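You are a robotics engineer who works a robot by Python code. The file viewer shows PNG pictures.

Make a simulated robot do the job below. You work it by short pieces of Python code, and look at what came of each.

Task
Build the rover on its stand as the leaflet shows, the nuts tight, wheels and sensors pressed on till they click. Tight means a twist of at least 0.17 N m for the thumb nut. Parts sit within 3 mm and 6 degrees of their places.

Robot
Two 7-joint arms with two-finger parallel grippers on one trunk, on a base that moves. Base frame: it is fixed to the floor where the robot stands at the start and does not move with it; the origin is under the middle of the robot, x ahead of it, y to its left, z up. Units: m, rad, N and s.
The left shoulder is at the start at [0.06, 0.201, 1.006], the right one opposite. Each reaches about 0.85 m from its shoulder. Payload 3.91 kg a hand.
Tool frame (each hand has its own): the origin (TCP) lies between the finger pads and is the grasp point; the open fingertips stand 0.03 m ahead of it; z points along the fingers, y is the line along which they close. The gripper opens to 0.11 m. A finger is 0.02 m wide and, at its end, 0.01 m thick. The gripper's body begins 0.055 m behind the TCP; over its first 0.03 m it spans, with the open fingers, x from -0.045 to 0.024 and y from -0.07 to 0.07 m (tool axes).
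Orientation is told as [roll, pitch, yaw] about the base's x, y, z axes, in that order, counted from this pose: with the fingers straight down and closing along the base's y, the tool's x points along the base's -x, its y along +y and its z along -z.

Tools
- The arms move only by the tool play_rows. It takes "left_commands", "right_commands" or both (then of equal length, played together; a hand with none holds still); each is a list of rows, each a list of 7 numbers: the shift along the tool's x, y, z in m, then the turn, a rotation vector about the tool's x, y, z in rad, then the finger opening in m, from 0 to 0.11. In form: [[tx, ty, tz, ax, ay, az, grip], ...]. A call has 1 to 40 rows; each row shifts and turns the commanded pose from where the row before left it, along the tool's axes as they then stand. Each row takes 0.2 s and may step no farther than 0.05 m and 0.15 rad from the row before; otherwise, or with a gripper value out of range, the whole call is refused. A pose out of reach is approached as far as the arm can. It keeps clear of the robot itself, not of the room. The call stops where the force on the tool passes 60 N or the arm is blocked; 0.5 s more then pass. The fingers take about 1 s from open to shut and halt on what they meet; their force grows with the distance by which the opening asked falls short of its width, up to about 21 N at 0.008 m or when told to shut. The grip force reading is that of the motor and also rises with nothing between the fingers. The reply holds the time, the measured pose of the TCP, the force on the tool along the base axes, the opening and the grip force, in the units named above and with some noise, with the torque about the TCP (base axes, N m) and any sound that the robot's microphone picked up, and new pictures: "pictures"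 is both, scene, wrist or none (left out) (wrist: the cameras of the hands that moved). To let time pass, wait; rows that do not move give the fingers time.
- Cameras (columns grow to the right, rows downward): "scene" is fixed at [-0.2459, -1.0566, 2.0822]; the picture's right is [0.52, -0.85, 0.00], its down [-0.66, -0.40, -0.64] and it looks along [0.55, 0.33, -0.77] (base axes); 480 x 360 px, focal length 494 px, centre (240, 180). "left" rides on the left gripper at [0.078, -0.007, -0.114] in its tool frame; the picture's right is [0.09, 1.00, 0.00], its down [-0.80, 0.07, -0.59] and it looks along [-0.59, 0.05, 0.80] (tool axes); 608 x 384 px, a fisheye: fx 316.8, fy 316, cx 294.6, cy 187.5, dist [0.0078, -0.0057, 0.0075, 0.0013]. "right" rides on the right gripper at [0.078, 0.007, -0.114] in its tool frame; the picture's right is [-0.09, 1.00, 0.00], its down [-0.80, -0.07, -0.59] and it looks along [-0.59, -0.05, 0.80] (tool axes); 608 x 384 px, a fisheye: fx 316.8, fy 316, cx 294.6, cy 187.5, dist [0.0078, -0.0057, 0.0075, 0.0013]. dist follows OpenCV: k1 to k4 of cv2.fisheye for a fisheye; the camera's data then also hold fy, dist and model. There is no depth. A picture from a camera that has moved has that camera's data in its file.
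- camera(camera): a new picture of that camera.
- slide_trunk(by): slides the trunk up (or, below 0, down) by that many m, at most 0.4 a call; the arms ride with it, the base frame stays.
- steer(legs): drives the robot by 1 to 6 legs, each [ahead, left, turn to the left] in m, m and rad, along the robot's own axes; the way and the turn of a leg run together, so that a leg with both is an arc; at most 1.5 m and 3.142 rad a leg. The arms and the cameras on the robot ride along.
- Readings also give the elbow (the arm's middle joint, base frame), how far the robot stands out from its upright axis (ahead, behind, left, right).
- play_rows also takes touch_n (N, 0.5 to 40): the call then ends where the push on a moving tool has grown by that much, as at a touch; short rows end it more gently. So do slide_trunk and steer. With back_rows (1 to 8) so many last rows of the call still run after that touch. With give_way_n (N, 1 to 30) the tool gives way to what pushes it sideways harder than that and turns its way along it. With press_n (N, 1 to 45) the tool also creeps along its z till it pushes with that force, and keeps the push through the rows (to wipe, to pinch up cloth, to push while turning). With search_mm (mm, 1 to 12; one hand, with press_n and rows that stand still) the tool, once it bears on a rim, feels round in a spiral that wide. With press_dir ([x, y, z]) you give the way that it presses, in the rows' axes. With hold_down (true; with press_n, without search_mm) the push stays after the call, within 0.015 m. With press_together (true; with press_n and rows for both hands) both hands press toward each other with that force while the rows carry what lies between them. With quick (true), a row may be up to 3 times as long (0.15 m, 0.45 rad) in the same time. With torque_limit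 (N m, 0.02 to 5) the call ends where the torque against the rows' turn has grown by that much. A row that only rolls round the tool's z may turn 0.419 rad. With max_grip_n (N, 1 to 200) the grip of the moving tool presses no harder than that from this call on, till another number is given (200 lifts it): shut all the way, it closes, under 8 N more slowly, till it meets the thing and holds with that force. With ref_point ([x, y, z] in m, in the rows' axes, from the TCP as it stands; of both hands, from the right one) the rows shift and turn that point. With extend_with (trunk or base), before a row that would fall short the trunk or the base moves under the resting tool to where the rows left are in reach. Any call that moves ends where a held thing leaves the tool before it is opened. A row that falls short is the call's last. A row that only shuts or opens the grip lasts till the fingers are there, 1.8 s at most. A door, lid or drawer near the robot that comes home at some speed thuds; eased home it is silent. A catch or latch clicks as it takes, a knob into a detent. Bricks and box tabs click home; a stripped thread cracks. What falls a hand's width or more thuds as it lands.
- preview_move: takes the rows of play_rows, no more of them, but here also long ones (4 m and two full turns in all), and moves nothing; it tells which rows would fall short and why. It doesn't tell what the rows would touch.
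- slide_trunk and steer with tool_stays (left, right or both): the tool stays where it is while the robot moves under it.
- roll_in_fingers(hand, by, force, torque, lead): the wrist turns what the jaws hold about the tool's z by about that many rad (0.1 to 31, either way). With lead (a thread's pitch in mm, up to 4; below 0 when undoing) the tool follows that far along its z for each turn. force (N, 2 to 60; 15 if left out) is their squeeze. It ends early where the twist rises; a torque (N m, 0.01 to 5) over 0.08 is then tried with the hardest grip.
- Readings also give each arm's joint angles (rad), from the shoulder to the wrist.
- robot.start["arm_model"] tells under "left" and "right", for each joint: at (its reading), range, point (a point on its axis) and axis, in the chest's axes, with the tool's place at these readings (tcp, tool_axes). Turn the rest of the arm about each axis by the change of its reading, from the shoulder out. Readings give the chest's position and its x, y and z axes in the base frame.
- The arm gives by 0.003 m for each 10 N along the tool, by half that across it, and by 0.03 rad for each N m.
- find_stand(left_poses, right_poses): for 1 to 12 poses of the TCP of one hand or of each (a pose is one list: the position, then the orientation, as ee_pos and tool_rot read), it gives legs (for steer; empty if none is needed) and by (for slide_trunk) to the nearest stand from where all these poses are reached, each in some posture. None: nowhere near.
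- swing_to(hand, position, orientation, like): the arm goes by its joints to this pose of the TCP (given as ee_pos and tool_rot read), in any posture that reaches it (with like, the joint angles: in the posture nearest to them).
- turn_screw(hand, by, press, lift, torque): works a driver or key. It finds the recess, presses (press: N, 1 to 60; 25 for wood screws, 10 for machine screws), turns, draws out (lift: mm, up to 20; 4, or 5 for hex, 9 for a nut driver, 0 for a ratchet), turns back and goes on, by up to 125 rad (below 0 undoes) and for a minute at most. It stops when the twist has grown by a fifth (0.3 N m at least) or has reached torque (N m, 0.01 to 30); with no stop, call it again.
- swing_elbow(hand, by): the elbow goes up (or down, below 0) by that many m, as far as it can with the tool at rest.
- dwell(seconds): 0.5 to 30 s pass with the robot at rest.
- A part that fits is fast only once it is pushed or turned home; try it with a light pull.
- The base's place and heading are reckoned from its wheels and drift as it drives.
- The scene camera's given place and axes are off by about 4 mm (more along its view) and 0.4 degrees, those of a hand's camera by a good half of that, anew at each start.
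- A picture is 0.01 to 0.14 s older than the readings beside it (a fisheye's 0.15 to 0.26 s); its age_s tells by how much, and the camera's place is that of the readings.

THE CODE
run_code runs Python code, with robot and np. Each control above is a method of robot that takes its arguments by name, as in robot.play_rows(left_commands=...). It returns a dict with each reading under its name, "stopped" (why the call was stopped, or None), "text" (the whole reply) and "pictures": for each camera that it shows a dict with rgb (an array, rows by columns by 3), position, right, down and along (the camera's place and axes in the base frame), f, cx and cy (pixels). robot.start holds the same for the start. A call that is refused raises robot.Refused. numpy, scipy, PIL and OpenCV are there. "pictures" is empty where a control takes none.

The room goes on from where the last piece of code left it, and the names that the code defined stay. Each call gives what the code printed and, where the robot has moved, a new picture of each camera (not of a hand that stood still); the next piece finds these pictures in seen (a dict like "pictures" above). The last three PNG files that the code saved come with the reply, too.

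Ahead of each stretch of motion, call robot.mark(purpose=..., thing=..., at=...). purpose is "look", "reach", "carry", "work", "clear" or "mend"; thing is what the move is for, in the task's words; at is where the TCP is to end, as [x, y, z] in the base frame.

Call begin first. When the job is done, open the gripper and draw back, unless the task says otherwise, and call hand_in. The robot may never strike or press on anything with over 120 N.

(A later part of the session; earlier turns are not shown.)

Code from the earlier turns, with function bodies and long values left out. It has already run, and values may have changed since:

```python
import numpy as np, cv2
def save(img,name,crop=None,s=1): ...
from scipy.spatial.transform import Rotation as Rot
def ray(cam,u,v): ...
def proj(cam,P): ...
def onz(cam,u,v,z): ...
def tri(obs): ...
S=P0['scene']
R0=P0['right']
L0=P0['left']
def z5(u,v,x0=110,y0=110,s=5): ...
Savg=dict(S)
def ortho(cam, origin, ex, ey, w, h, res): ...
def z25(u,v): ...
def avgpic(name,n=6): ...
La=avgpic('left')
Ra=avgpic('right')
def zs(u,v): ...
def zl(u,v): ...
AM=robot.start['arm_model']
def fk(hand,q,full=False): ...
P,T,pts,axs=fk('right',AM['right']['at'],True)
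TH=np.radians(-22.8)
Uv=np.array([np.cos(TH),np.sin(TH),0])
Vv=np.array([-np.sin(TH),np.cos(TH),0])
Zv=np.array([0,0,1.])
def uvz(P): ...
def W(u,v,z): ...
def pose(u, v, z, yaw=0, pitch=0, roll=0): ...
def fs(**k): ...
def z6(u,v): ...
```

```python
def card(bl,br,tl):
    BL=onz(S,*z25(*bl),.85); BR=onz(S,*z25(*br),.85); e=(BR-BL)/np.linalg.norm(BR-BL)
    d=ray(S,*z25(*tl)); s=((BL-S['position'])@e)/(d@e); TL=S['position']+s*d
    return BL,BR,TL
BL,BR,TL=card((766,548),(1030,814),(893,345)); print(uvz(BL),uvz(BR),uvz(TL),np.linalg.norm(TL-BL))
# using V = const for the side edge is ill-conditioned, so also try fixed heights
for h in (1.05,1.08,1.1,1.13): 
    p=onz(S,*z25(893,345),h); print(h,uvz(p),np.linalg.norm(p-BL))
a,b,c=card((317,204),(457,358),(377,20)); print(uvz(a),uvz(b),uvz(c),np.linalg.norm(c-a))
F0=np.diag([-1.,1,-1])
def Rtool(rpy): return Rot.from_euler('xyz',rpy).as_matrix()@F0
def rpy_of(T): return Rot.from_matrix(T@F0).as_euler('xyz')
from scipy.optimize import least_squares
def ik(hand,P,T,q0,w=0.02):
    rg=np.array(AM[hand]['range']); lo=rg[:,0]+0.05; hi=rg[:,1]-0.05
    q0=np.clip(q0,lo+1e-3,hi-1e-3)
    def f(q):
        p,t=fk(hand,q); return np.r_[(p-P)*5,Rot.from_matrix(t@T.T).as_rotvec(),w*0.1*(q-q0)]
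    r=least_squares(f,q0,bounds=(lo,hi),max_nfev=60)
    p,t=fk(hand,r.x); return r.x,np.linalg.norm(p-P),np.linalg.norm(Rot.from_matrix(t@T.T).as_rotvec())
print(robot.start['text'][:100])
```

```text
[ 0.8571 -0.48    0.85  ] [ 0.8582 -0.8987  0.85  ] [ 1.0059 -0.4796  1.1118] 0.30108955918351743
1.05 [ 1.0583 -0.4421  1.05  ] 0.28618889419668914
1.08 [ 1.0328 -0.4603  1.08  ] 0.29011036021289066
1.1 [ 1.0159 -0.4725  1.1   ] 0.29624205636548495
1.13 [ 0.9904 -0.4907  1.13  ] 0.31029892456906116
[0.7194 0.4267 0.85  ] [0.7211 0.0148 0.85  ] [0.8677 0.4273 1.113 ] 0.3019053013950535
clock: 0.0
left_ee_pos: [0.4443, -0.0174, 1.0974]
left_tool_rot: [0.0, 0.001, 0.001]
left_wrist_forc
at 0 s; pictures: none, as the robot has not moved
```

```python
RZ=Rot.from_euler('z',TH).as_matrix()   # table axes -> base axes
def Tt(yaw=0,pitch=0,roll=0): return Rot.from_euler('xyz',np.radians([roll,pitch,yaw])).as_matrix()@F0
def tcam(c):
    c=dict(c)
    for k in ('position','right','down','along'): c[k]=RZ.T@np.asarray(c[k],float)
    return c
ST=tcam(Savg); LT0=tcam(La); RT0=tcam(Ra)
last={'r':robot.start}
def cur(h,r=None):
    r=r or last['r']; return RZ.T@np.array(r[h+'_ee_pos']), RZ.T@Rtool(r[h+'_tool_rot'])
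def show(r,hands=('right',)):
    last['r']=r
    if r['stopped']: print('STOPPED:',r['stopped'])
    for h in hands:
        P,T=cur(h,r); print(h,'P',P,'rpy',np.degrees(rpy_of(T)).round(1),'F',(RZ.T@np.array(r[h+'_wrist_force'])).round(1),'M',(RZ.T@np.array(r[h+'_moment'])).round(2),'w',r[h+'_width'],'g',r[h+'_grip_force'],'q',np.round(r[h+'_joint angles'],2))
    known=('clock','left_','right_','trunk travel','robot x','stands out','chest','at ')
    ex=[l for l in r['text'].split('\n') if not l.startswith(known)]
    print('t',r.get('clock'),ex)
    return r
robot.mark(purpose='reach',thing='the stand',at=list(W(0.65,-0.09,1.23)))
r=robot.slide_trunk(by=0.1); show(r,('left','right'))
tgt=W(0.21,-0.15,0); turn=np.radians(30)
print(tgt)
# an arc: way and turn run together, along the robot's own axes
x0,y0,h0=r['robot x, y, heading']
d=np.array([tgt[0]-x0,tgt[1]-y0]); 
A=np.array([[np.sin(turn),-(1-np.cos(turn))],[1-np.cos(turn),np.sin(turn)]])/turn
leg=np.linalg.solve(A,d); print(leg,d)
```

```text
left P [0.4191 0.1576 1.198 ] rpy [ 0.1  0.1 22.9] F [-0.7 -0.2  0.2] M [ 0.03  0.   -0.01] w 0.1098 g 0.1 q [-0.67  0.6   0.    1.22 -0.27  1.55  0.71]
right P [ 0.4112 -0.1737  1.2289] rpy [ 0.1  0.1 22.8] F [ 0.3 -0.6 -0.3] M [-0.02 -0.01  0.01] w 0.1102 g 0.0 q [-0.48 -0.2  -0.38  1.7  -0.42  1.67  0.08]
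t 1.8 []
[ 0.1355 -0.2197  0.    ]
[ 0.0727 -0.2519] [ 0.1339 -0.222 ]
at 2 s; pictures: scene, right, left
```

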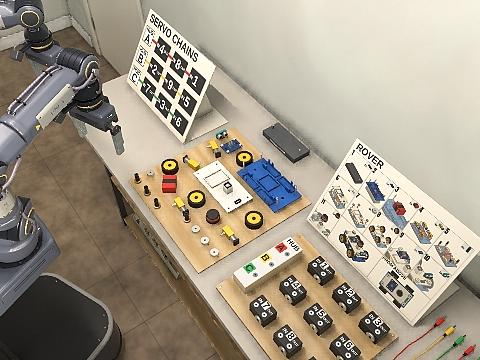

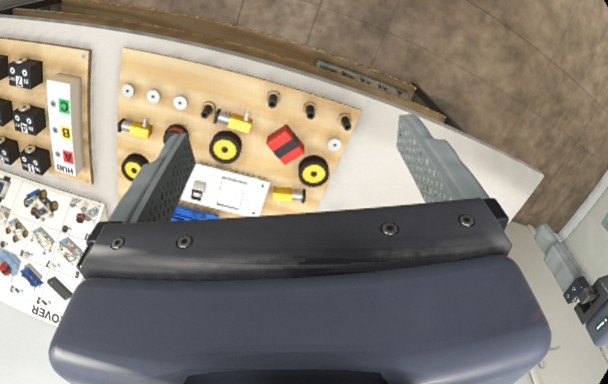

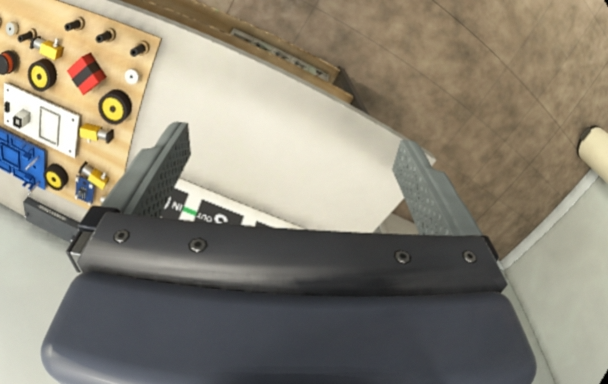

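```python
VIEWS={}
def keep(name,cam,n=5):
    VIEWS[name]=tcam(avgpic(cam,n)); return VIEWS[name]
keep('r1','right'); keep('l1','left')
r=robot.steer(legs=[[float(leg[0]),float(leg[1]),float(turn)]]); show(r,('left','right'))
x,y,h=r['robot x, y, heading']; print(uvz([x,y,0]),np.degrees(h-TH),r['chest position'],r['stands out'])
```

```text
left P [0.4859 0.1943 1.197 ] rpy [ 0.1  0.1 53.2] F [ 0.1  0.6 -0.2] M [-0.01  0.02 -0.03] w 0.1098 g 0.0 q [-0.67  0.59  0.    1.22 -0.27  1.55  0.71]
right P [ 0.6464 -0.0941  1.23  ] rpy [ 0.2  0.1 53.2] F [ 0.3  0.6 -0.4] M [ 0.03 -0.02 -0.04] w 0.1102 g 0.1 q [-0.48 -0.2  -0.38  1.7  -0.42  1.67  0.08]
t 4.0 []
[ 0.2036 -0.1497  0.    ] 52.994875803394386 [0.132, -0.2173, 1.1061] [0.499, 0.287, 0.297, 0.411]
at 4 s; pictures: scene, right, left
```

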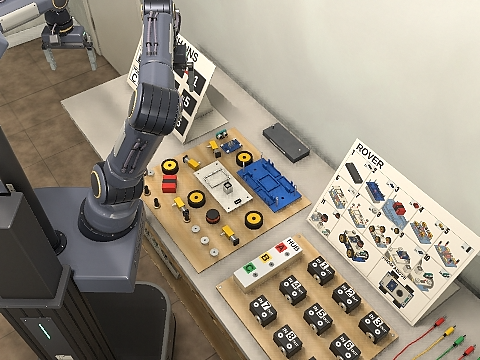

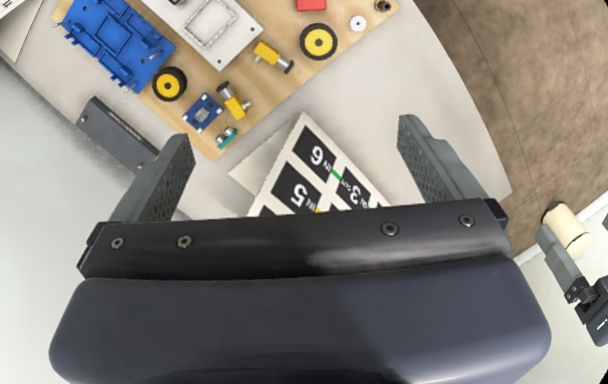

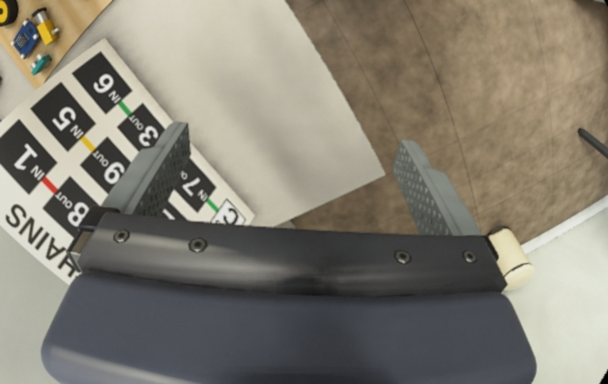

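```python
keep('r2','right'); keep('l2','left')
CMD={h:cur(h) for h in ('left','right')}; GRIP={'left':0.11,'right':0.11}
def slerp(A,B,s): return A@Rot.from_rotvec(s*Rot.from_matrix(A.T@B).as_rotvec()).as_matrix()
def ang(A,B): return np.linalg.norm(Rot.from_matrix(A.T@B).as_rotvec())
def plan(h,wps,v=0.04,a=0.13,blend=0.04,start=None,g0=None,ramp=2.0):
    # wps: list of (P,T,grip); None keeps the value before. Corners are rounded, speed eases in and out.
    P,T=start or CMD[h]; g=GRIP[h] if g0 is None else g0
    K=[(np.array(P),T,g)]
    for w in wps:
        w=list(w)+[None]*(3-len(w))
        K.append((np.array(w[0],float) if w[0] is not None else K[-1][0], w[1] if w[1] is not None else K[-1][1], w[2] if w[2] is not None else K[-1][2]))
    def mix(A,B,s): return (A[0]+s*(B[0]-A[0]),slerp(A[1],B[1],s),A[2]+s*(B[2]-A[2]))
    D=[K[0]]; prev=K[0]
    for i in range(1,len(K)):
        if i<len(K)-1:
            l0=np.linalg.norm(K[i][0]-K[i-1][0]); l1=np.linalg.norm(K[i+1][0]-K[i][0])
            b=min(blend,0.45*l0,0.45*l1)
            A=mix(K[i],K[i-1],b/max(l0,1e-6)); B=mix(K[i],K[i+1],b/max(l1,1e-6))
            D+=[mix(prev,A,s) for s in np.linspace(0,1,30)[1:]]
            D+=[mix(mix(A,K[i],s),mix(K[i],B,s),s) for s in np.linspace(0,1,16)[1:]]; prev=B
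        else: D+=[mix(prev,K[i],s) for s in np.linspace(0,1,30)[1:]]
    c=np.r_[0,np.cumsum([max(np.linalg.norm(D[i+1][0]-D[i][0])/v,ang(D[i][1],D[i+1][1])/a,1e-7) for i in range(len(D)-1)])]
    L=c[-1]; n=int(np.ceil(L+ramp)) if L>ramp else max(1,int(np.ceil(2*np.sqrt(L*ramp))))
    tt=np.linspace(0,n,400); sp=np.minimum(1,np.minimum(tt,n-tt)/ramp)+1e-6; s=np.cumsum(sp); s=(s-s[0])/(s[-1]-s[0])*L
    out=[]
    for k in range(1,n+1):
        sk=np.interp(k,tt,s); i=min(np.searchsorted(c,sk,side='right')-1,len(D)-2)
        out.append(mix(D[i],D[i+1],float(np.clip((sk-c[i])/(c[i+1]-c[i]),0,1))))
    out[-1]=K[-1]
    return out
def torows(h,poses,start=None):
    P,T=start or CMD[h]; rows=[]
    for p,t,g in poses:
        rows.append([float(x) for x in np.r_[T.T@(p-P),Rot.from_matrix(T.T@t).as_rotvec(),np.clip(g,0,0.11)]]); P,T=p,t
    return rows
def play(poses,pictures='none',quiet=False,**kw):
    # poses: {hand: list of poses}
    n=max(len(p) for p in poses.values()); poses={h:p+[p[-1]]*(n-len(p)) for h,p in poses.items()}
    for i in range(0,n,40):
        part={h:p[i:i+40] for h,p in poses.items()}
        r=robot.play_rows(**{h+'_commands':torows(h,p) for h,p in part.items()},pictures=pictures,**kw)
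        last['r']=r
        for h,p in part.items():
            GRIP[h]=p[-1][2]; Pm,Tm=cur(h,r)
            off=r['stopped'] or any(k in kw for k in ('press_n','give_way_n')) or np.linalg.norm(Pm-p[-1][0])>0.006
            CMD[h]=(Pm,Tm) if off else (p[-1][0],p[-1][1])
            if not quiet: print(h,'aim',p[-1][0],'err mm',((Pm-p[-1][0])*1000).round(1),'deg',np.degrees(Rot.from_matrix(Tm@p[-1][1].T).as_rotvec()).round(2))
        if r['stopped']: break
    if not quiet: show(r,tuple(poses))
    return r
def go(h,wps,v=0.04,a=0.13,blend=0.04,hold=0,**kw):
    p=plan(h,wps,v,a,blend); return play({h:p+[p[-1]]*hold},**kw)
def prev(h,wps,**k):
    p=plan(h,wps,**k); print(len(p),robot.preview_move(**{h+'_commands':torows(h,p)[:40]})['text'])
def mark(purpose,thing,at): robot.mark(purpose=purpose,thing=thing,at=[float(x) for x in RZ@np.asarray(at,float)])
CAMT={'right':np.array([0.078,0.007,-0.114]),'left':np.array([0.078,-0.007,-0.114])}
def lookpose(h,cam,T): return np.asarray(cam)-T@CAMT[h]
camL=[0.728,-0.69,1.086]
T1=Tt(0,-67); T2=Tt(0,-47); T3=Tt(0,-27)
Pmid=np.array([0.76,-0.27,1.16]); Tmid=Tt(10,-8)
prev('right',[(Pmid,Tmid),(lookpose('right',camL,T1),T1),(lookpose('right',camL,T3),T3)])
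```

```text
24 every row is in reach
at 4 s; pictures: scene
```

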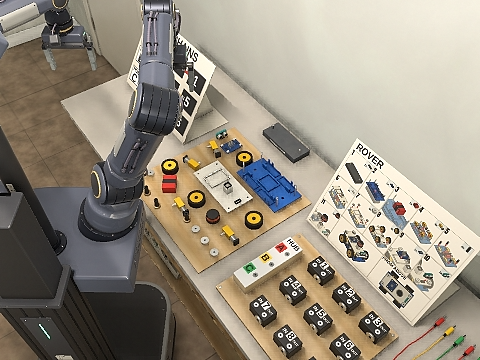

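```python
mark('look','the leaflet',lookpose('right',camL,T1))
go('right',[(Pmid,Tmid)])
keep('r3','right')
go('right',[(lookpose('right',camL,T1),T1)])
c=keep('leaf1','right')
LO=np.array([0.857,-0.48,0.85]); LE=np.array([0,-1.,0]); LS=np.array([0.5,0,0.866])
save(VIEWS['r3']['rgb'][::-1,::-1],'a.png',(0,150,608,384),2.5)
save(ortho(c,LO+0.21*LE+0.2*LS,LE,-LS,1500,700,0.0003),'b.png')
```

```text
right aim [ 0.76 -0.27  1.16] err mm [-0.8  1.7  1.1] deg [-0.32 -0.14  0.03]
right P [ 0.7592 -0.2683  1.1611] rpy [-0.3 -8.1 10.1] F [-0.3  0.2 -0.3] M [0.02 0.02 0.01] w 0.1102 g 0.1 q [-0.21 -0.34 -0.77  1.74 -0.56  1.32  0.21]
t 6.8 ["right joints allow a turn about the tool's z of: [2.967, -3.665]"]
right aim [ 0.8634 -0.697   1.1133] err mm [-0.3  1.8  3.2] deg [-0.13  0.02 -0.03]
right P [ 0.8632 -0.6952  1.1165] rpy [ -0.3 -67.    0.3] F [-0.1 -0.4  0.1] M [ 0.01  0.   -0.03] w 0.1102 g 0.1 q [-0.56 -1.25 -1.16  1.12 -0.85  0.72 -0.73]
t 10.6 ["right joints allow a turn about the tool's z of: [4.712, -2.443]"]
at 11 s; pictures: scene, right, a.png, b.png
```

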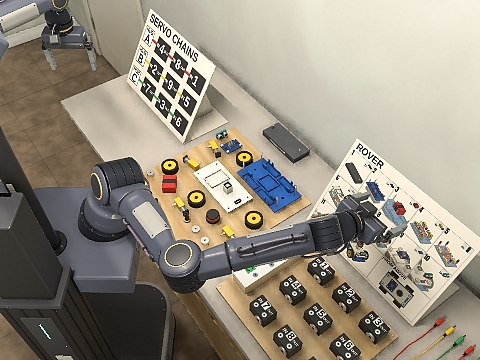

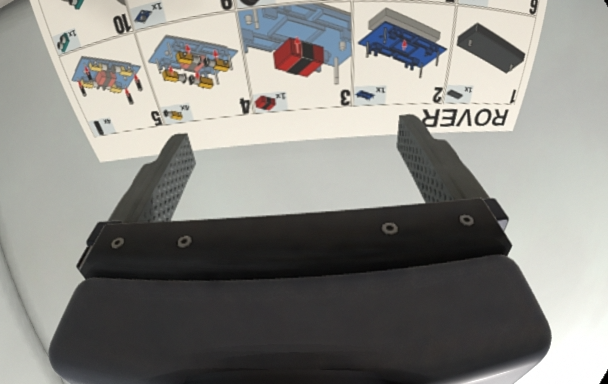

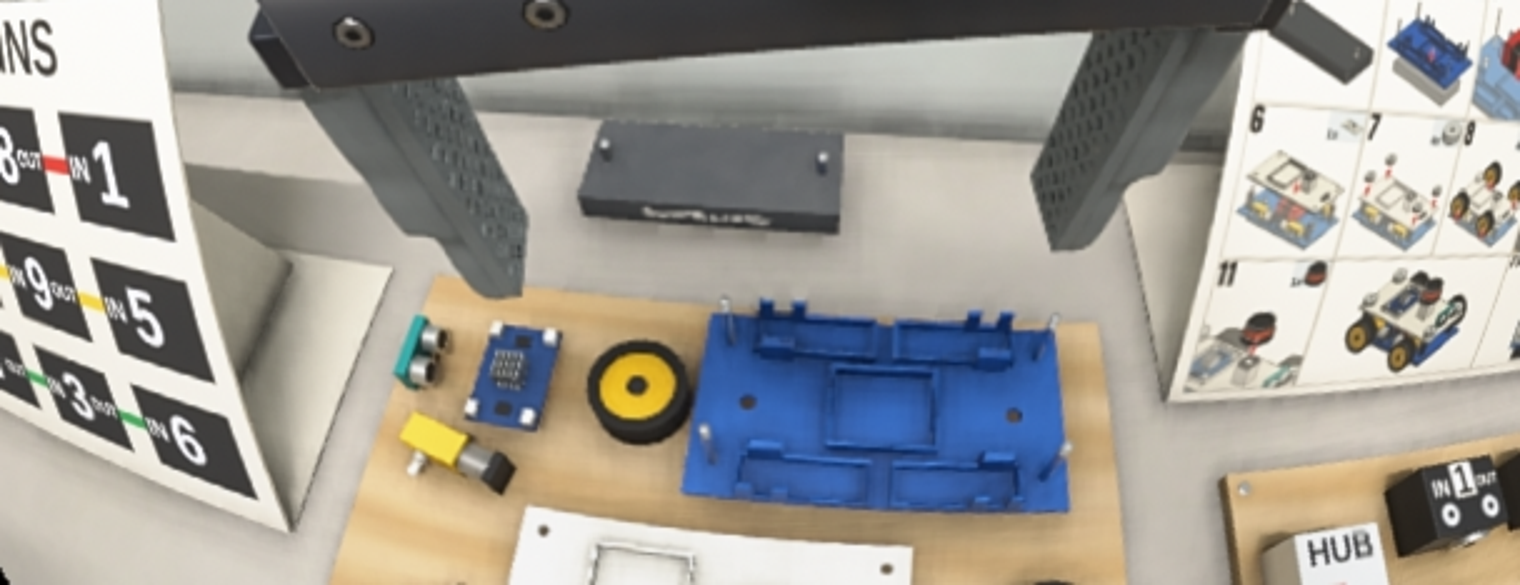

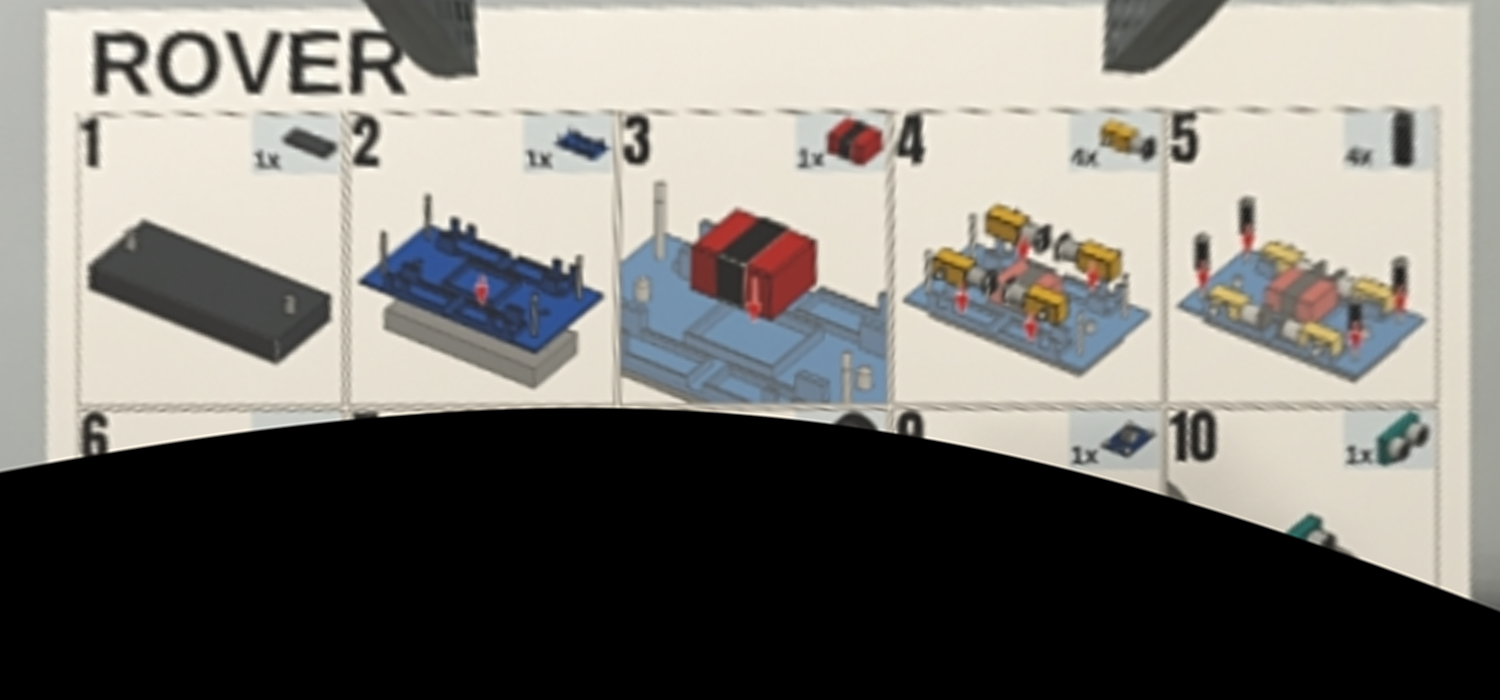

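```python
print(uvz(last['r']['right_elbow']))
camL2=[0.745,-0.70,1.07]
go('right',[(lookpose('right',camL2,Tt(0,-46)),Tt(0,-46))])
c=keep('leaf2','right',8)
print(uvz(last['r']['right_elbow']))
save(ortho(c,LO+0.12*LE+0.14*LS,LE,-LS,1500,750,0.00016),'a.png')
save(ortho(c,LO+0.31*LE+0.13*LS,LE,-LS,1400,800,0.00016),'b.png')
save(ortho(VIEWS['leaf1'],LO+0.25*LE+0.225*LS,LE,-LS,1600,600,0.0002),'c.png')
```

```text
[ 0.395  -0.5555  1.1476]
right aim [ 0.8812 -0.707   1.0469] err mm [-0.3  2.   2.1] deg [ 0.16 -0.01 -0.18]
right P [ 0.8808 -0.705   1.049 ] rpy [  0.2 -46.   -0.3] F [ 1.2 -0.  -0.1] M [ 0.    0.02 -0.02] w 0.1102 g 0.1 q [-0.75 -1.14 -1.36  0.86 -0.95  0.97 -0.64]
t 12.2 ["right joints allow a turn about the tool's z of: [4.189, -2.443]"]
[ 0.4634 -0.5512  1.1689]
at 12 s; pictures: scene, right, a.png, b.png, c.png
```

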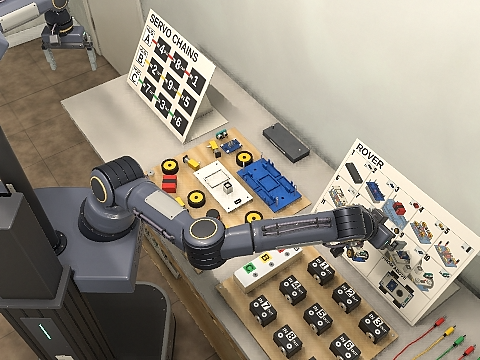

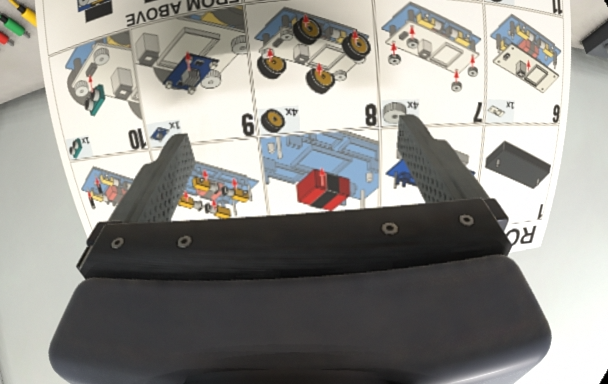

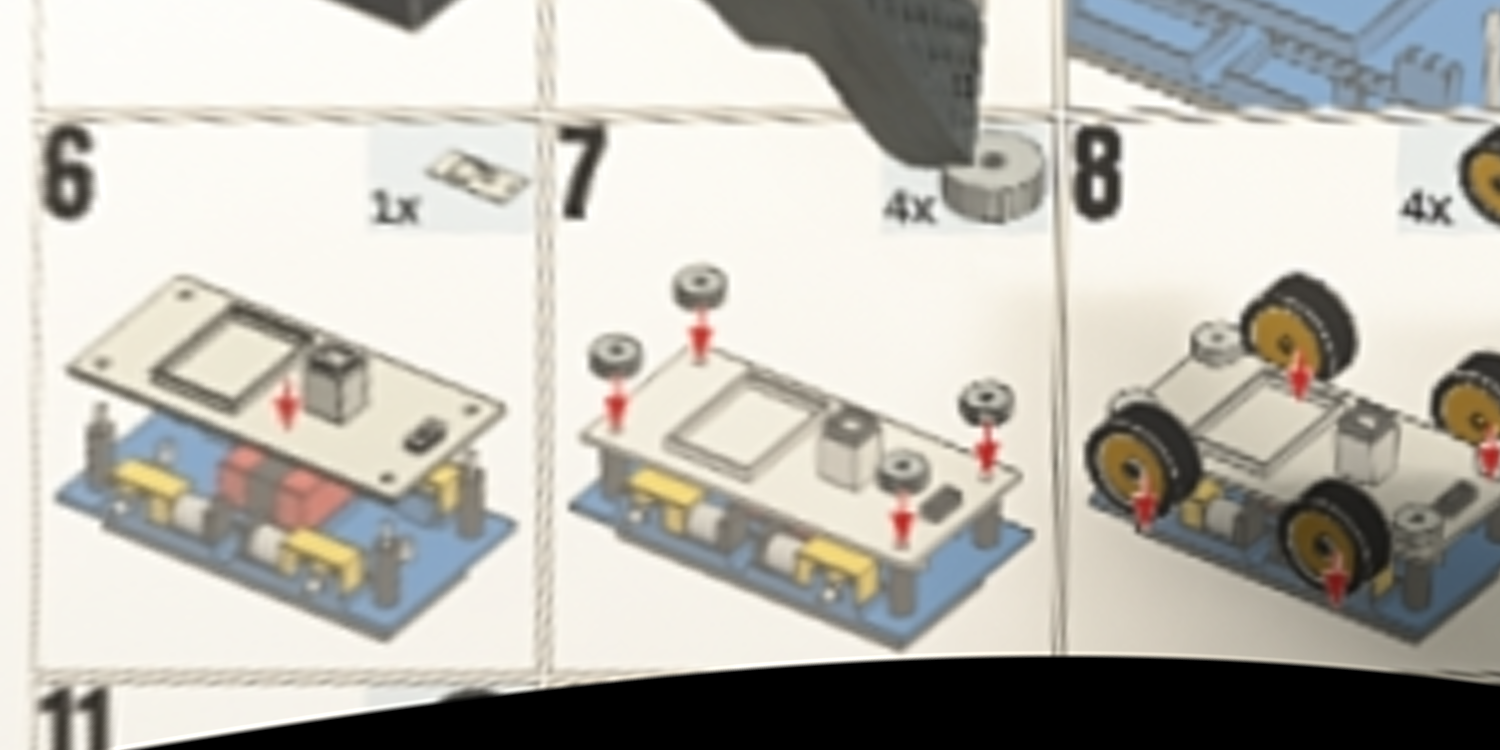

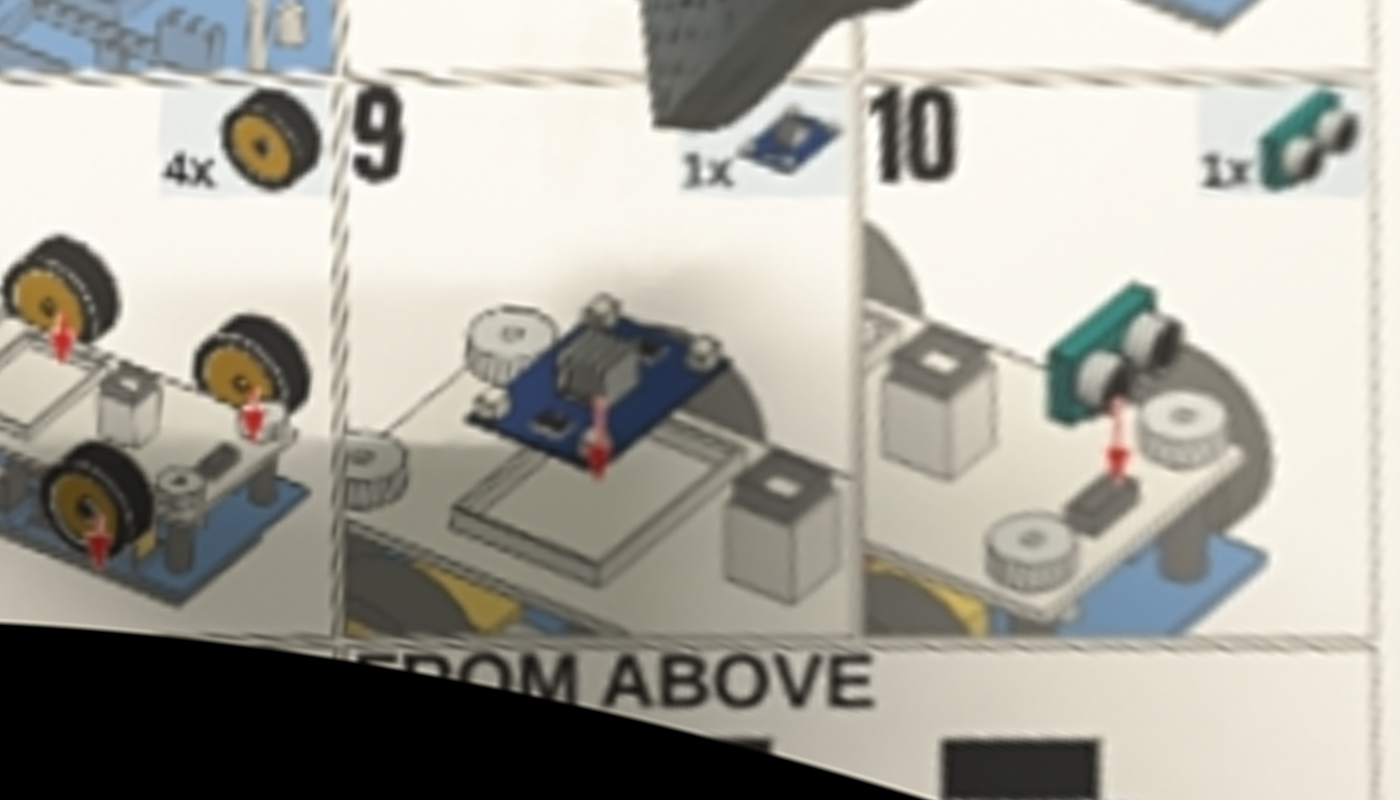

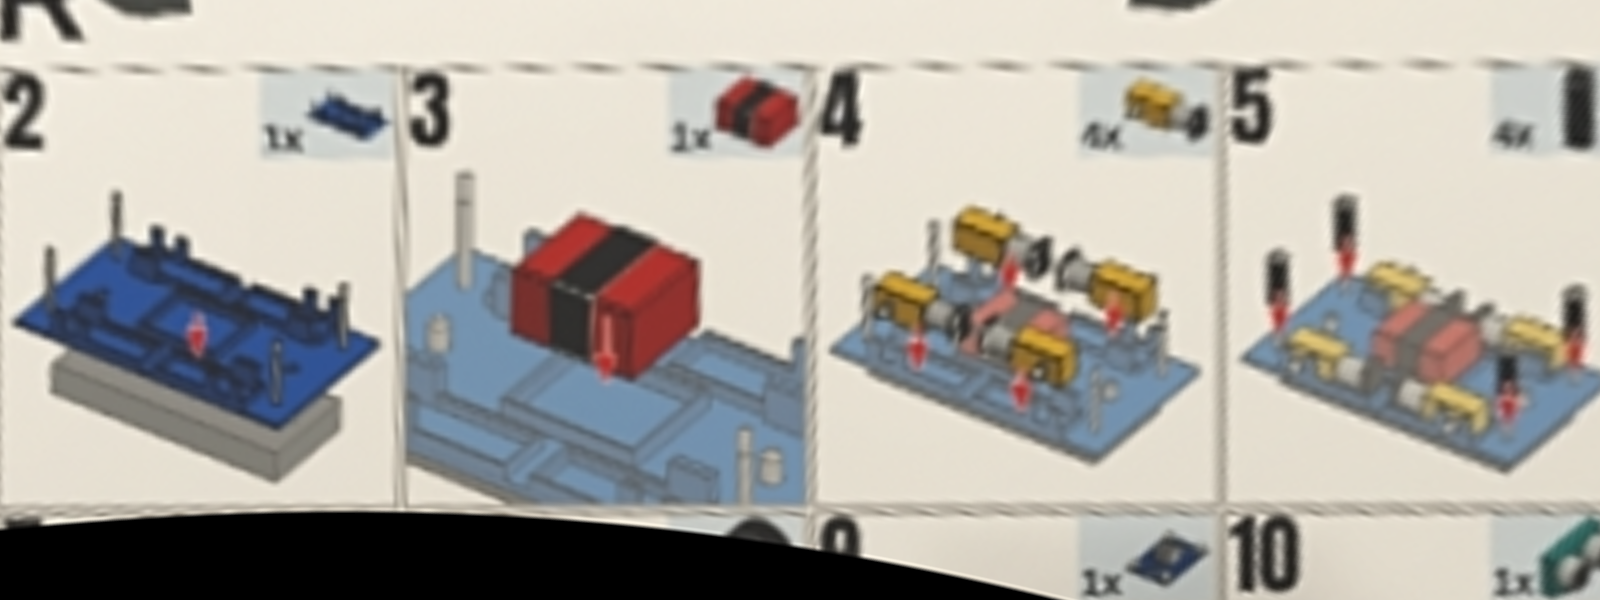

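```python
camL3=[0.745,-0.69,1.05]
go('right',[(lookpose('right',camL3,Tt(0,-27)),Tt(0,-27))])
c=keep('leaf3','right',8)
save(ortho(c,LO+0.13*LE+0.055*LS,LE,-LS,1600,700,0.00016),'a.png')
save(ortho(c,LO+0.32*LE+0.055*LS,LE,-LS,1200,800,0.00014),'b.png')
save(ortho(c,LO+0.25*LE+0.14*LS,LE,-LS,1400,800,0.00013),'c.png')
```

```text
right aim [ 0.8663 -0.697   0.9838] err mm [0.4 2.3 0.3] deg [-0.15 -0.04  0.03]
right P [ 0.8666 -0.6947  0.9841] rpy [ -0.2 -27.    0.1] F [-0.8 -0.6  0.9] M [0.01 0.   0.  ] w 0.1102 g 0.0 q [-0.87 -1.1  -1.56  0.77 -1.04  1.16 -0.57]
t 13.6 ["right joints allow a turn about the tool's z of: [3.84, -2.443]"]
at 14 s; pictures: scene, right, a.png, b.png, c.png
```

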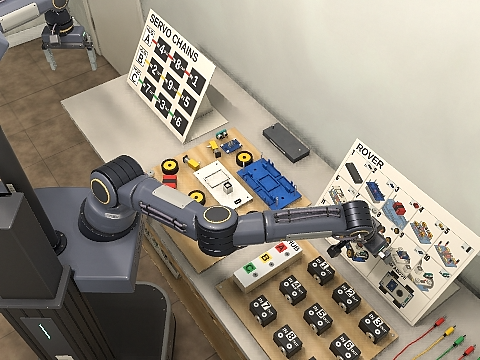

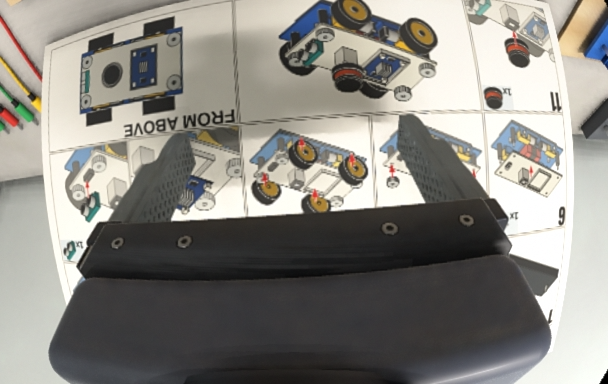

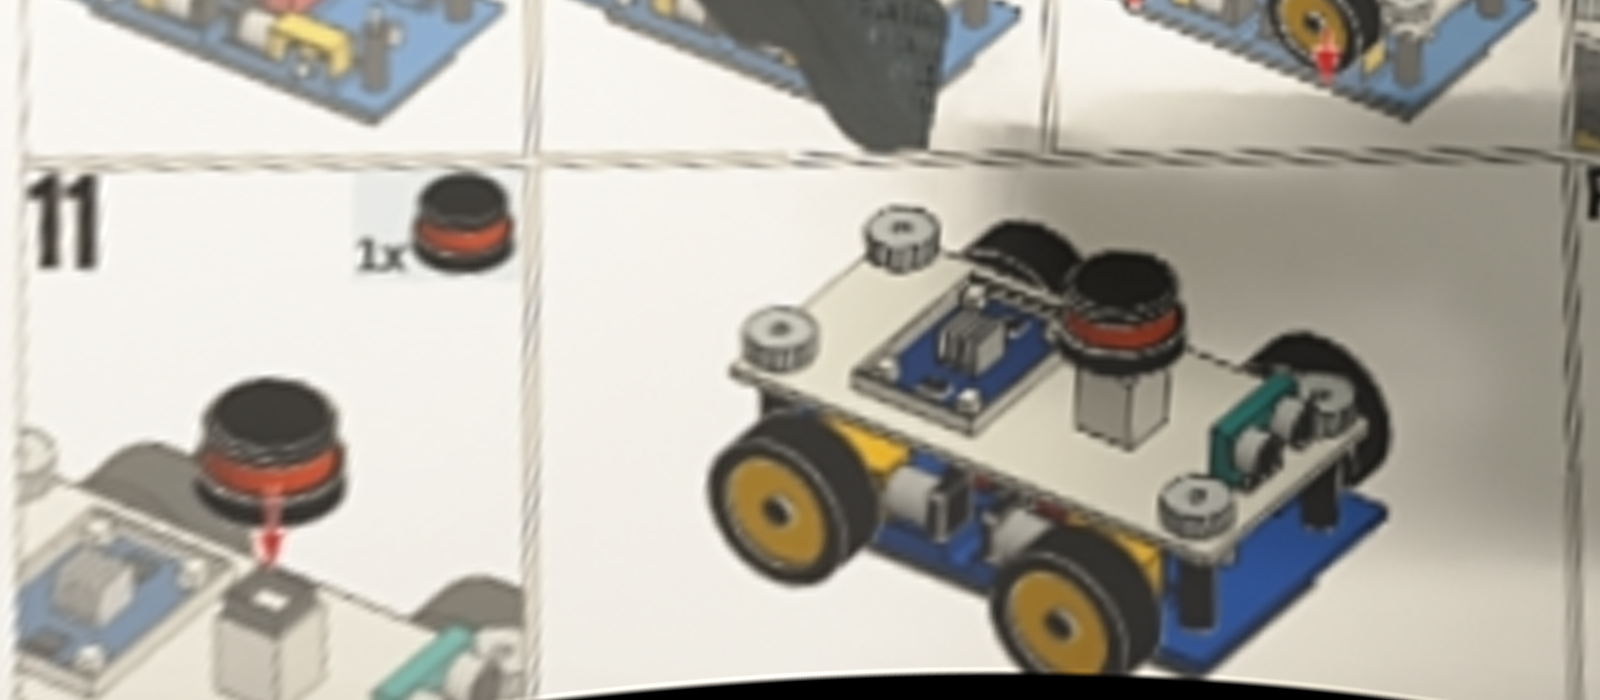

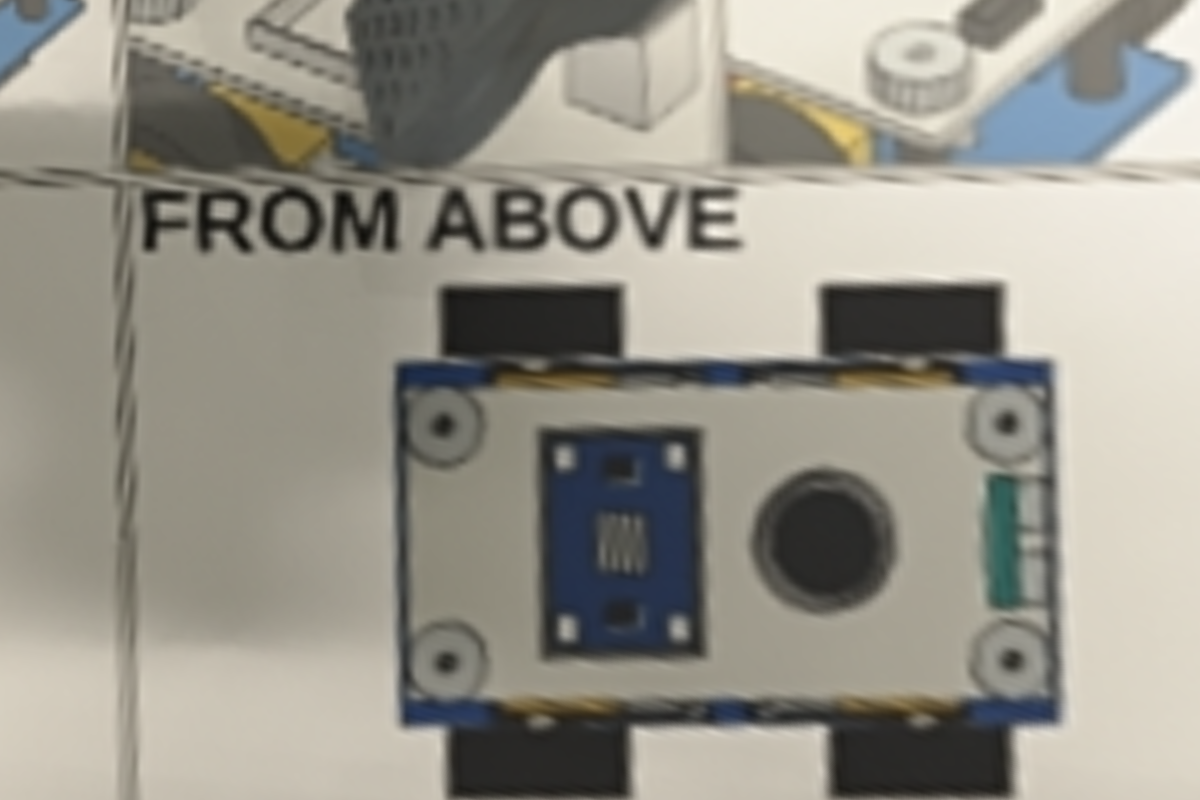

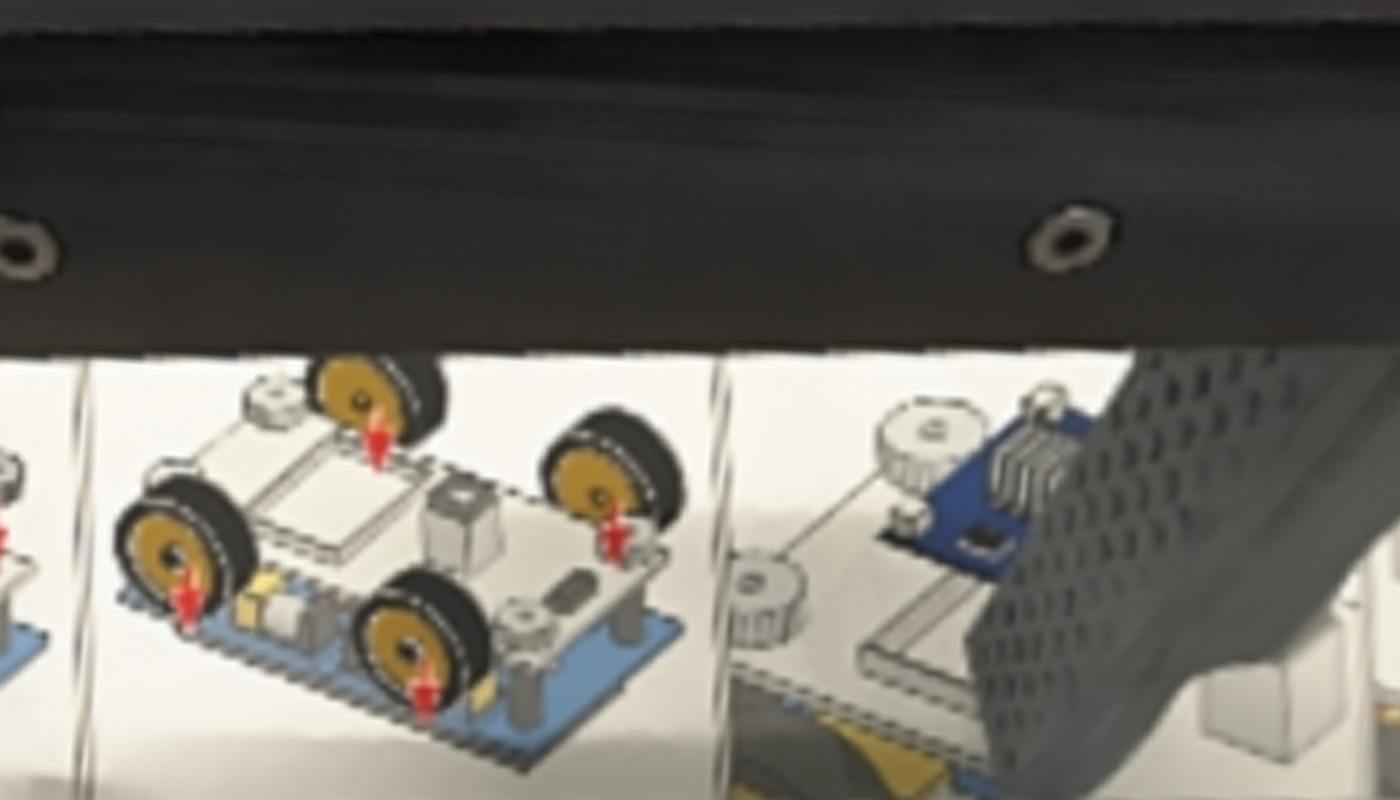

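```python
def campose_to_tool(h,c):
    M=CAMAX[h]; T=np.array([c['right'],c['down'],c['along']]).T@M.T
    return c['position']-T@CAMP[h],T
CAMAX={};CAMP={}
for h,c in (('right',R0),('left',L0)):
    T=Rtool(robot.start[h+'_tool_rot']); CAMAX[h]=T.T@np.array([c['right'],c['down'],c['along']]).T; CAMP[h]=T.T@(c['position']-np.array(robot.start[h+'_ee_pos']))
    print(CAMAX[h],CAMP[h])
ps=[robot.camera(camera='right')['pictures']['right'] for _ in range(8)]
print(np.array([np.r_[p['position'],p['along'],p['age_s']] for p in ps]))
CMD['right']=cur('right')
mark('reach','the stand',[0.84,-0.30,1.0])
go('right',[([0.845,-0.6,1.0],Tt(0,-15)),([0.84,-0.30,1.0],Tt(0,-3))])
c=keep('r4','right',8)
save(c['rgb'][::-1,::-1],'a.png',(100,150,520,384),3.6)
```

```text
[[-0.0879 -0.8019 -0.5911]
 [ 0.9961 -0.0702 -0.0531]
 [ 0.0011 -0.5933  0.8049]] [ 0.0784  0.0073 -0.1143]
[[ 0.0873 -0.8015 -0.5916]
 [ 0.9962  0.0699  0.0524]
 [-0.0007 -0.5938  0.8045]] [ 0.0761 -0.0078 -0.1142]
[[ 0.4192 -0.924   1.0509  0.8013 -0.3967 -0.4479  0.223 ]
 [ 0.4192 -0.924   1.0509  0.8013 -0.3967 -0.4479  0.223 ]
 [ 0.4192 -0.924   1.0509  0.8013 -0.3967 -0.4479  0.223 ]
 [ 0.4192 -0.924   1.0509  0.8013 -0.3967 -0.4479  0.223 ]
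 [ 0.4192 -0.924   1.0509  0.8013 -0.3967 -0.4479  0.223 ]
 [ 0.4192 -0.924   1.0509  0.8013 -0.3967 -0.4479  0.223 ]
 [ 0.4192 -0.924   1.0509  0.8013 -0.3967 -0.4479  0.223 ]
 [ 0.4192 -0.924   1.0509  0.8013 -0.3967 -0.4479  0.223 ]]
right aim [ 0.84 -0.3   1.  ] err mm [-0.3 -2.6  1.5] deg [ 0.34  0.19 -0.16]
right P [ 0.8397 -0.3026  1.0015] rpy [ 0.3 -2.8 -0.2] F [-0.4  0.2 -0.3] M [0.01 0.01 0.01] w 0.1102 g 0.2 q [-1.15 -0.65 -1.7   1.64 -1.    1.24  0.52]
t 16.9 ["right joints allow a turn about the tool's z of: [2.793, -3.665]"]
at 17 s; pictures: scene, right, a.png
```

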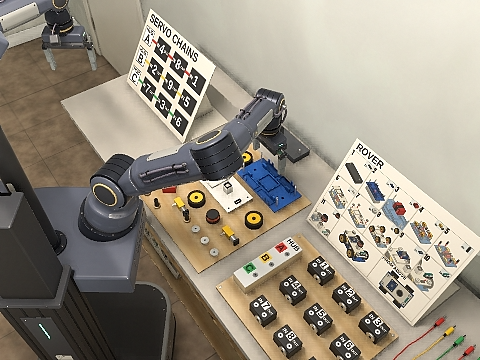

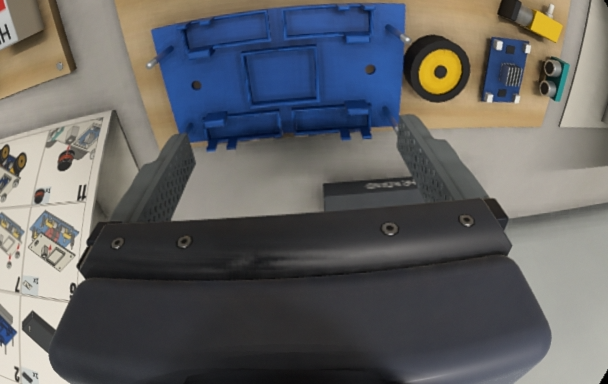

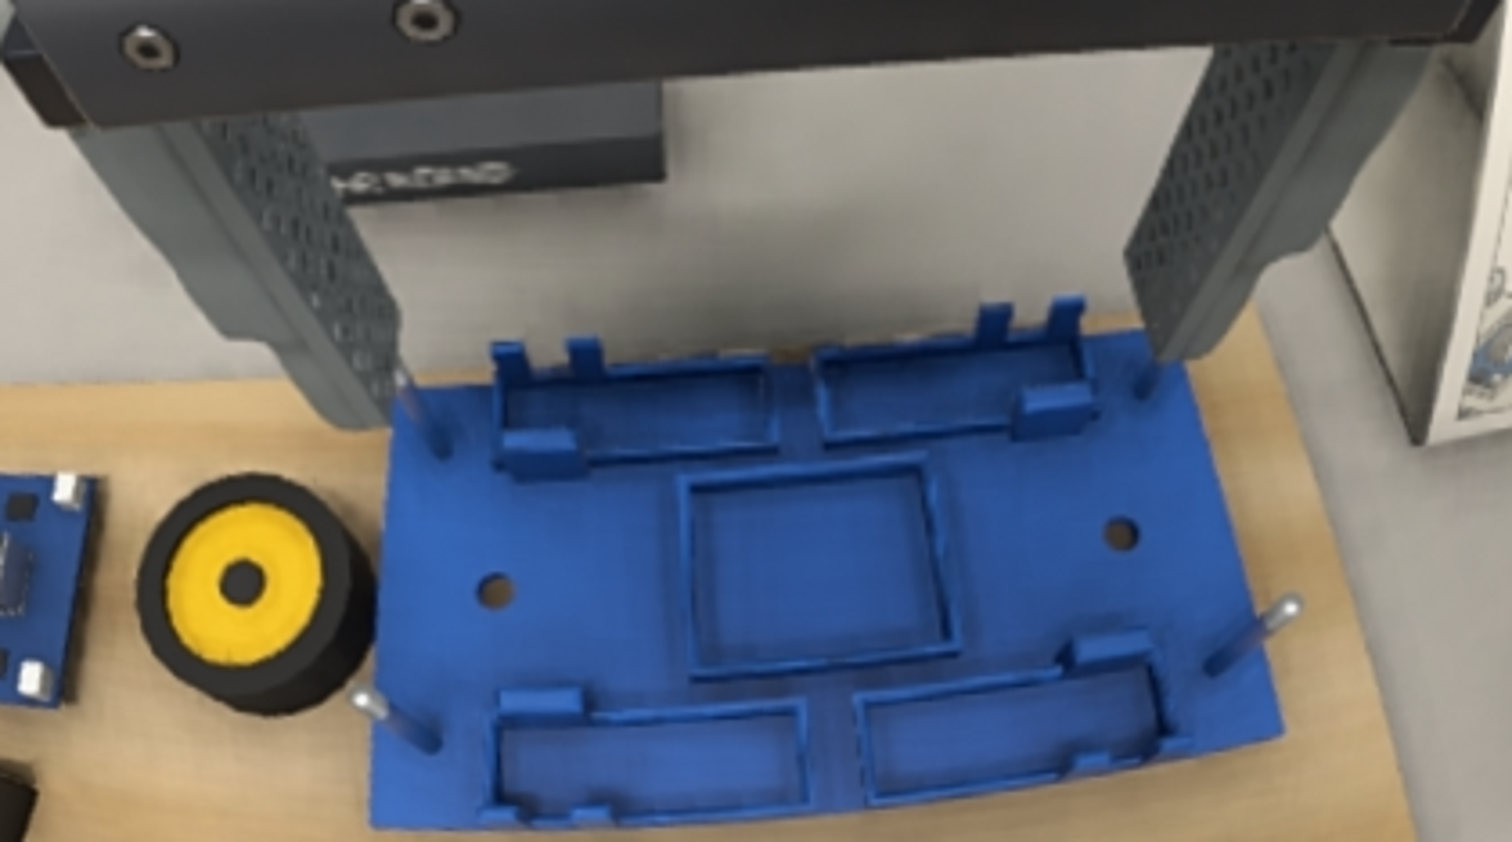

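```python
def omap(cam,uc,vc,z,su,sv,res,grid=0.01,lab=2,gain=1.0,col=(255,255,255)):
    # top view, U up and V to the left, with tick marks
    w=int(round(sv/res)); h=int(round(su/res))
    o=ortho(cam,[uc,vc,z],[0,-1,0],[-1,0,0],w,h,res)
    if gain!=1: o=np.clip(255*(o/255.)**(1/gain),0,255).astype(np.uint8)
    o=np.ascontiguousarray(o)
    if grid:
        us=np.arange(np.ceil((uc-su/2)/grid),np.floor((uc+su/2)/grid)+1); vs=np.arange(np.ceil((vc-sv/2)/grid),np.floor((vc+sv/2)/grid)+1)
        for iu in us:
            r=int(round(h/2-(iu*grid-uc)/res))
            if iu%lab==0: cv2.putText(o,'%d'%round(iu*grid*1000),(2,r+4),0,0.45,(255,0,255),1,cv2.LINE_AA)
            for iv in vs:
                c=int(round(w/2-(iv*grid-vc)/res)); cv2.circle(o,(c,r),1,(255,0,255),-1)
        for iv in vs:
            c=int(round(w/2-(iv*grid-vc)/res))
            if iv%lab==0: cv2.putText(o,'%d'%round(iv*grid*1000),(c-16,12),0,0.45,(255,0,255),1,cv2.LINE_AA)
    return o
def fl(u,v,x0,y0,s):  # pixel of a flipped, cropped, zoomed hand picture -> raw pixel
    a,b=z5(u,v,x0,y0,s); return 607-a,383-b
f3=lambda u,v:fl(u,v,0,150,2.5); f4=lambda u,v:fl(u,v,100,150,3.6)
for k,(a,b) in {'holeL':((748,402),(495,591)),'holeR':((1014,415),(1121,534)),'studNL':((705,429),(364,696)),'studNR':((1066,447),(1291,606)),
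  'cornerNL':((683,493),(371,827)),'cornerNR':((1069,513),(1284,735)),'hub':((636,385),(242,582)),'stand top NR':((840,213),(662,136)),'stand bot NR':((839,234),(665,181)),'tray FR':((1098,324),(1252,305))}.items():
    print(k,*tri([(VIEWS['r3'],*f3(*a)),(VIEWS['r4'],*f4(*b))]))
save(omap(VIEWS['r4'],0.85,-0.29,0.865,0.16,0.26,0.00018,gain=1.4),'a.png')
save(omap(VIEWS['r3'],1.0,-0.2,0.873,0.25,0.4,0.0003,gain=1.2),'b.png')
save(omap(VIEWS['r2'],1.0,-0.1,0.849,0.35,0.5,0.0004,gain=1.0),'c.png')
```

```text
holeL [ 0.8348 -0.2421  0.8746] [array([0.3, 0.5]), array([-0.6, -0.8])]
holeR [ 0.8443 -0.3898  0.8483] [array([ 0.4, -0.4]), array([-0.5,  0.7])]
studNL [ 0.8014 -0.2275  0.9152] [array([0.4, 0.6]), array([-0.8, -1. ])]
studNR [ 0.8036 -0.4008  0.9039] [array([0., 0.]), array([ 0., -0.])]
cornerNL [ 0.7826 -0.2141  0.8689] [array([0.6, 0.8]), array([-1.2, -1.2])]
cornerNR [ 0.7847 -0.4175  0.8504] [array([ 0.2, -0.1]), array([-0.2,  0.2])]
hub [ 0.8372 -0.1818  0.8758] [array([0.1, 0.3]), array([-0.2, -0.5])]
stand top NR [ 0.9642 -0.2839  0.8731] [array([ 0.6, -0.5]), array([-0.8,  0.8])]
stand bot NR [ 0.9473 -0.2841  0.8742] [array([ 0.5, -0.5]), array([-0.7,  0.9])]
tray FR [ 0.9167 -0.4571  0.829 ] [array([ 0.1, -0.4]), array([0. , 0.6])]
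at 17 s; pictures: a.png, b.png, c.png
```

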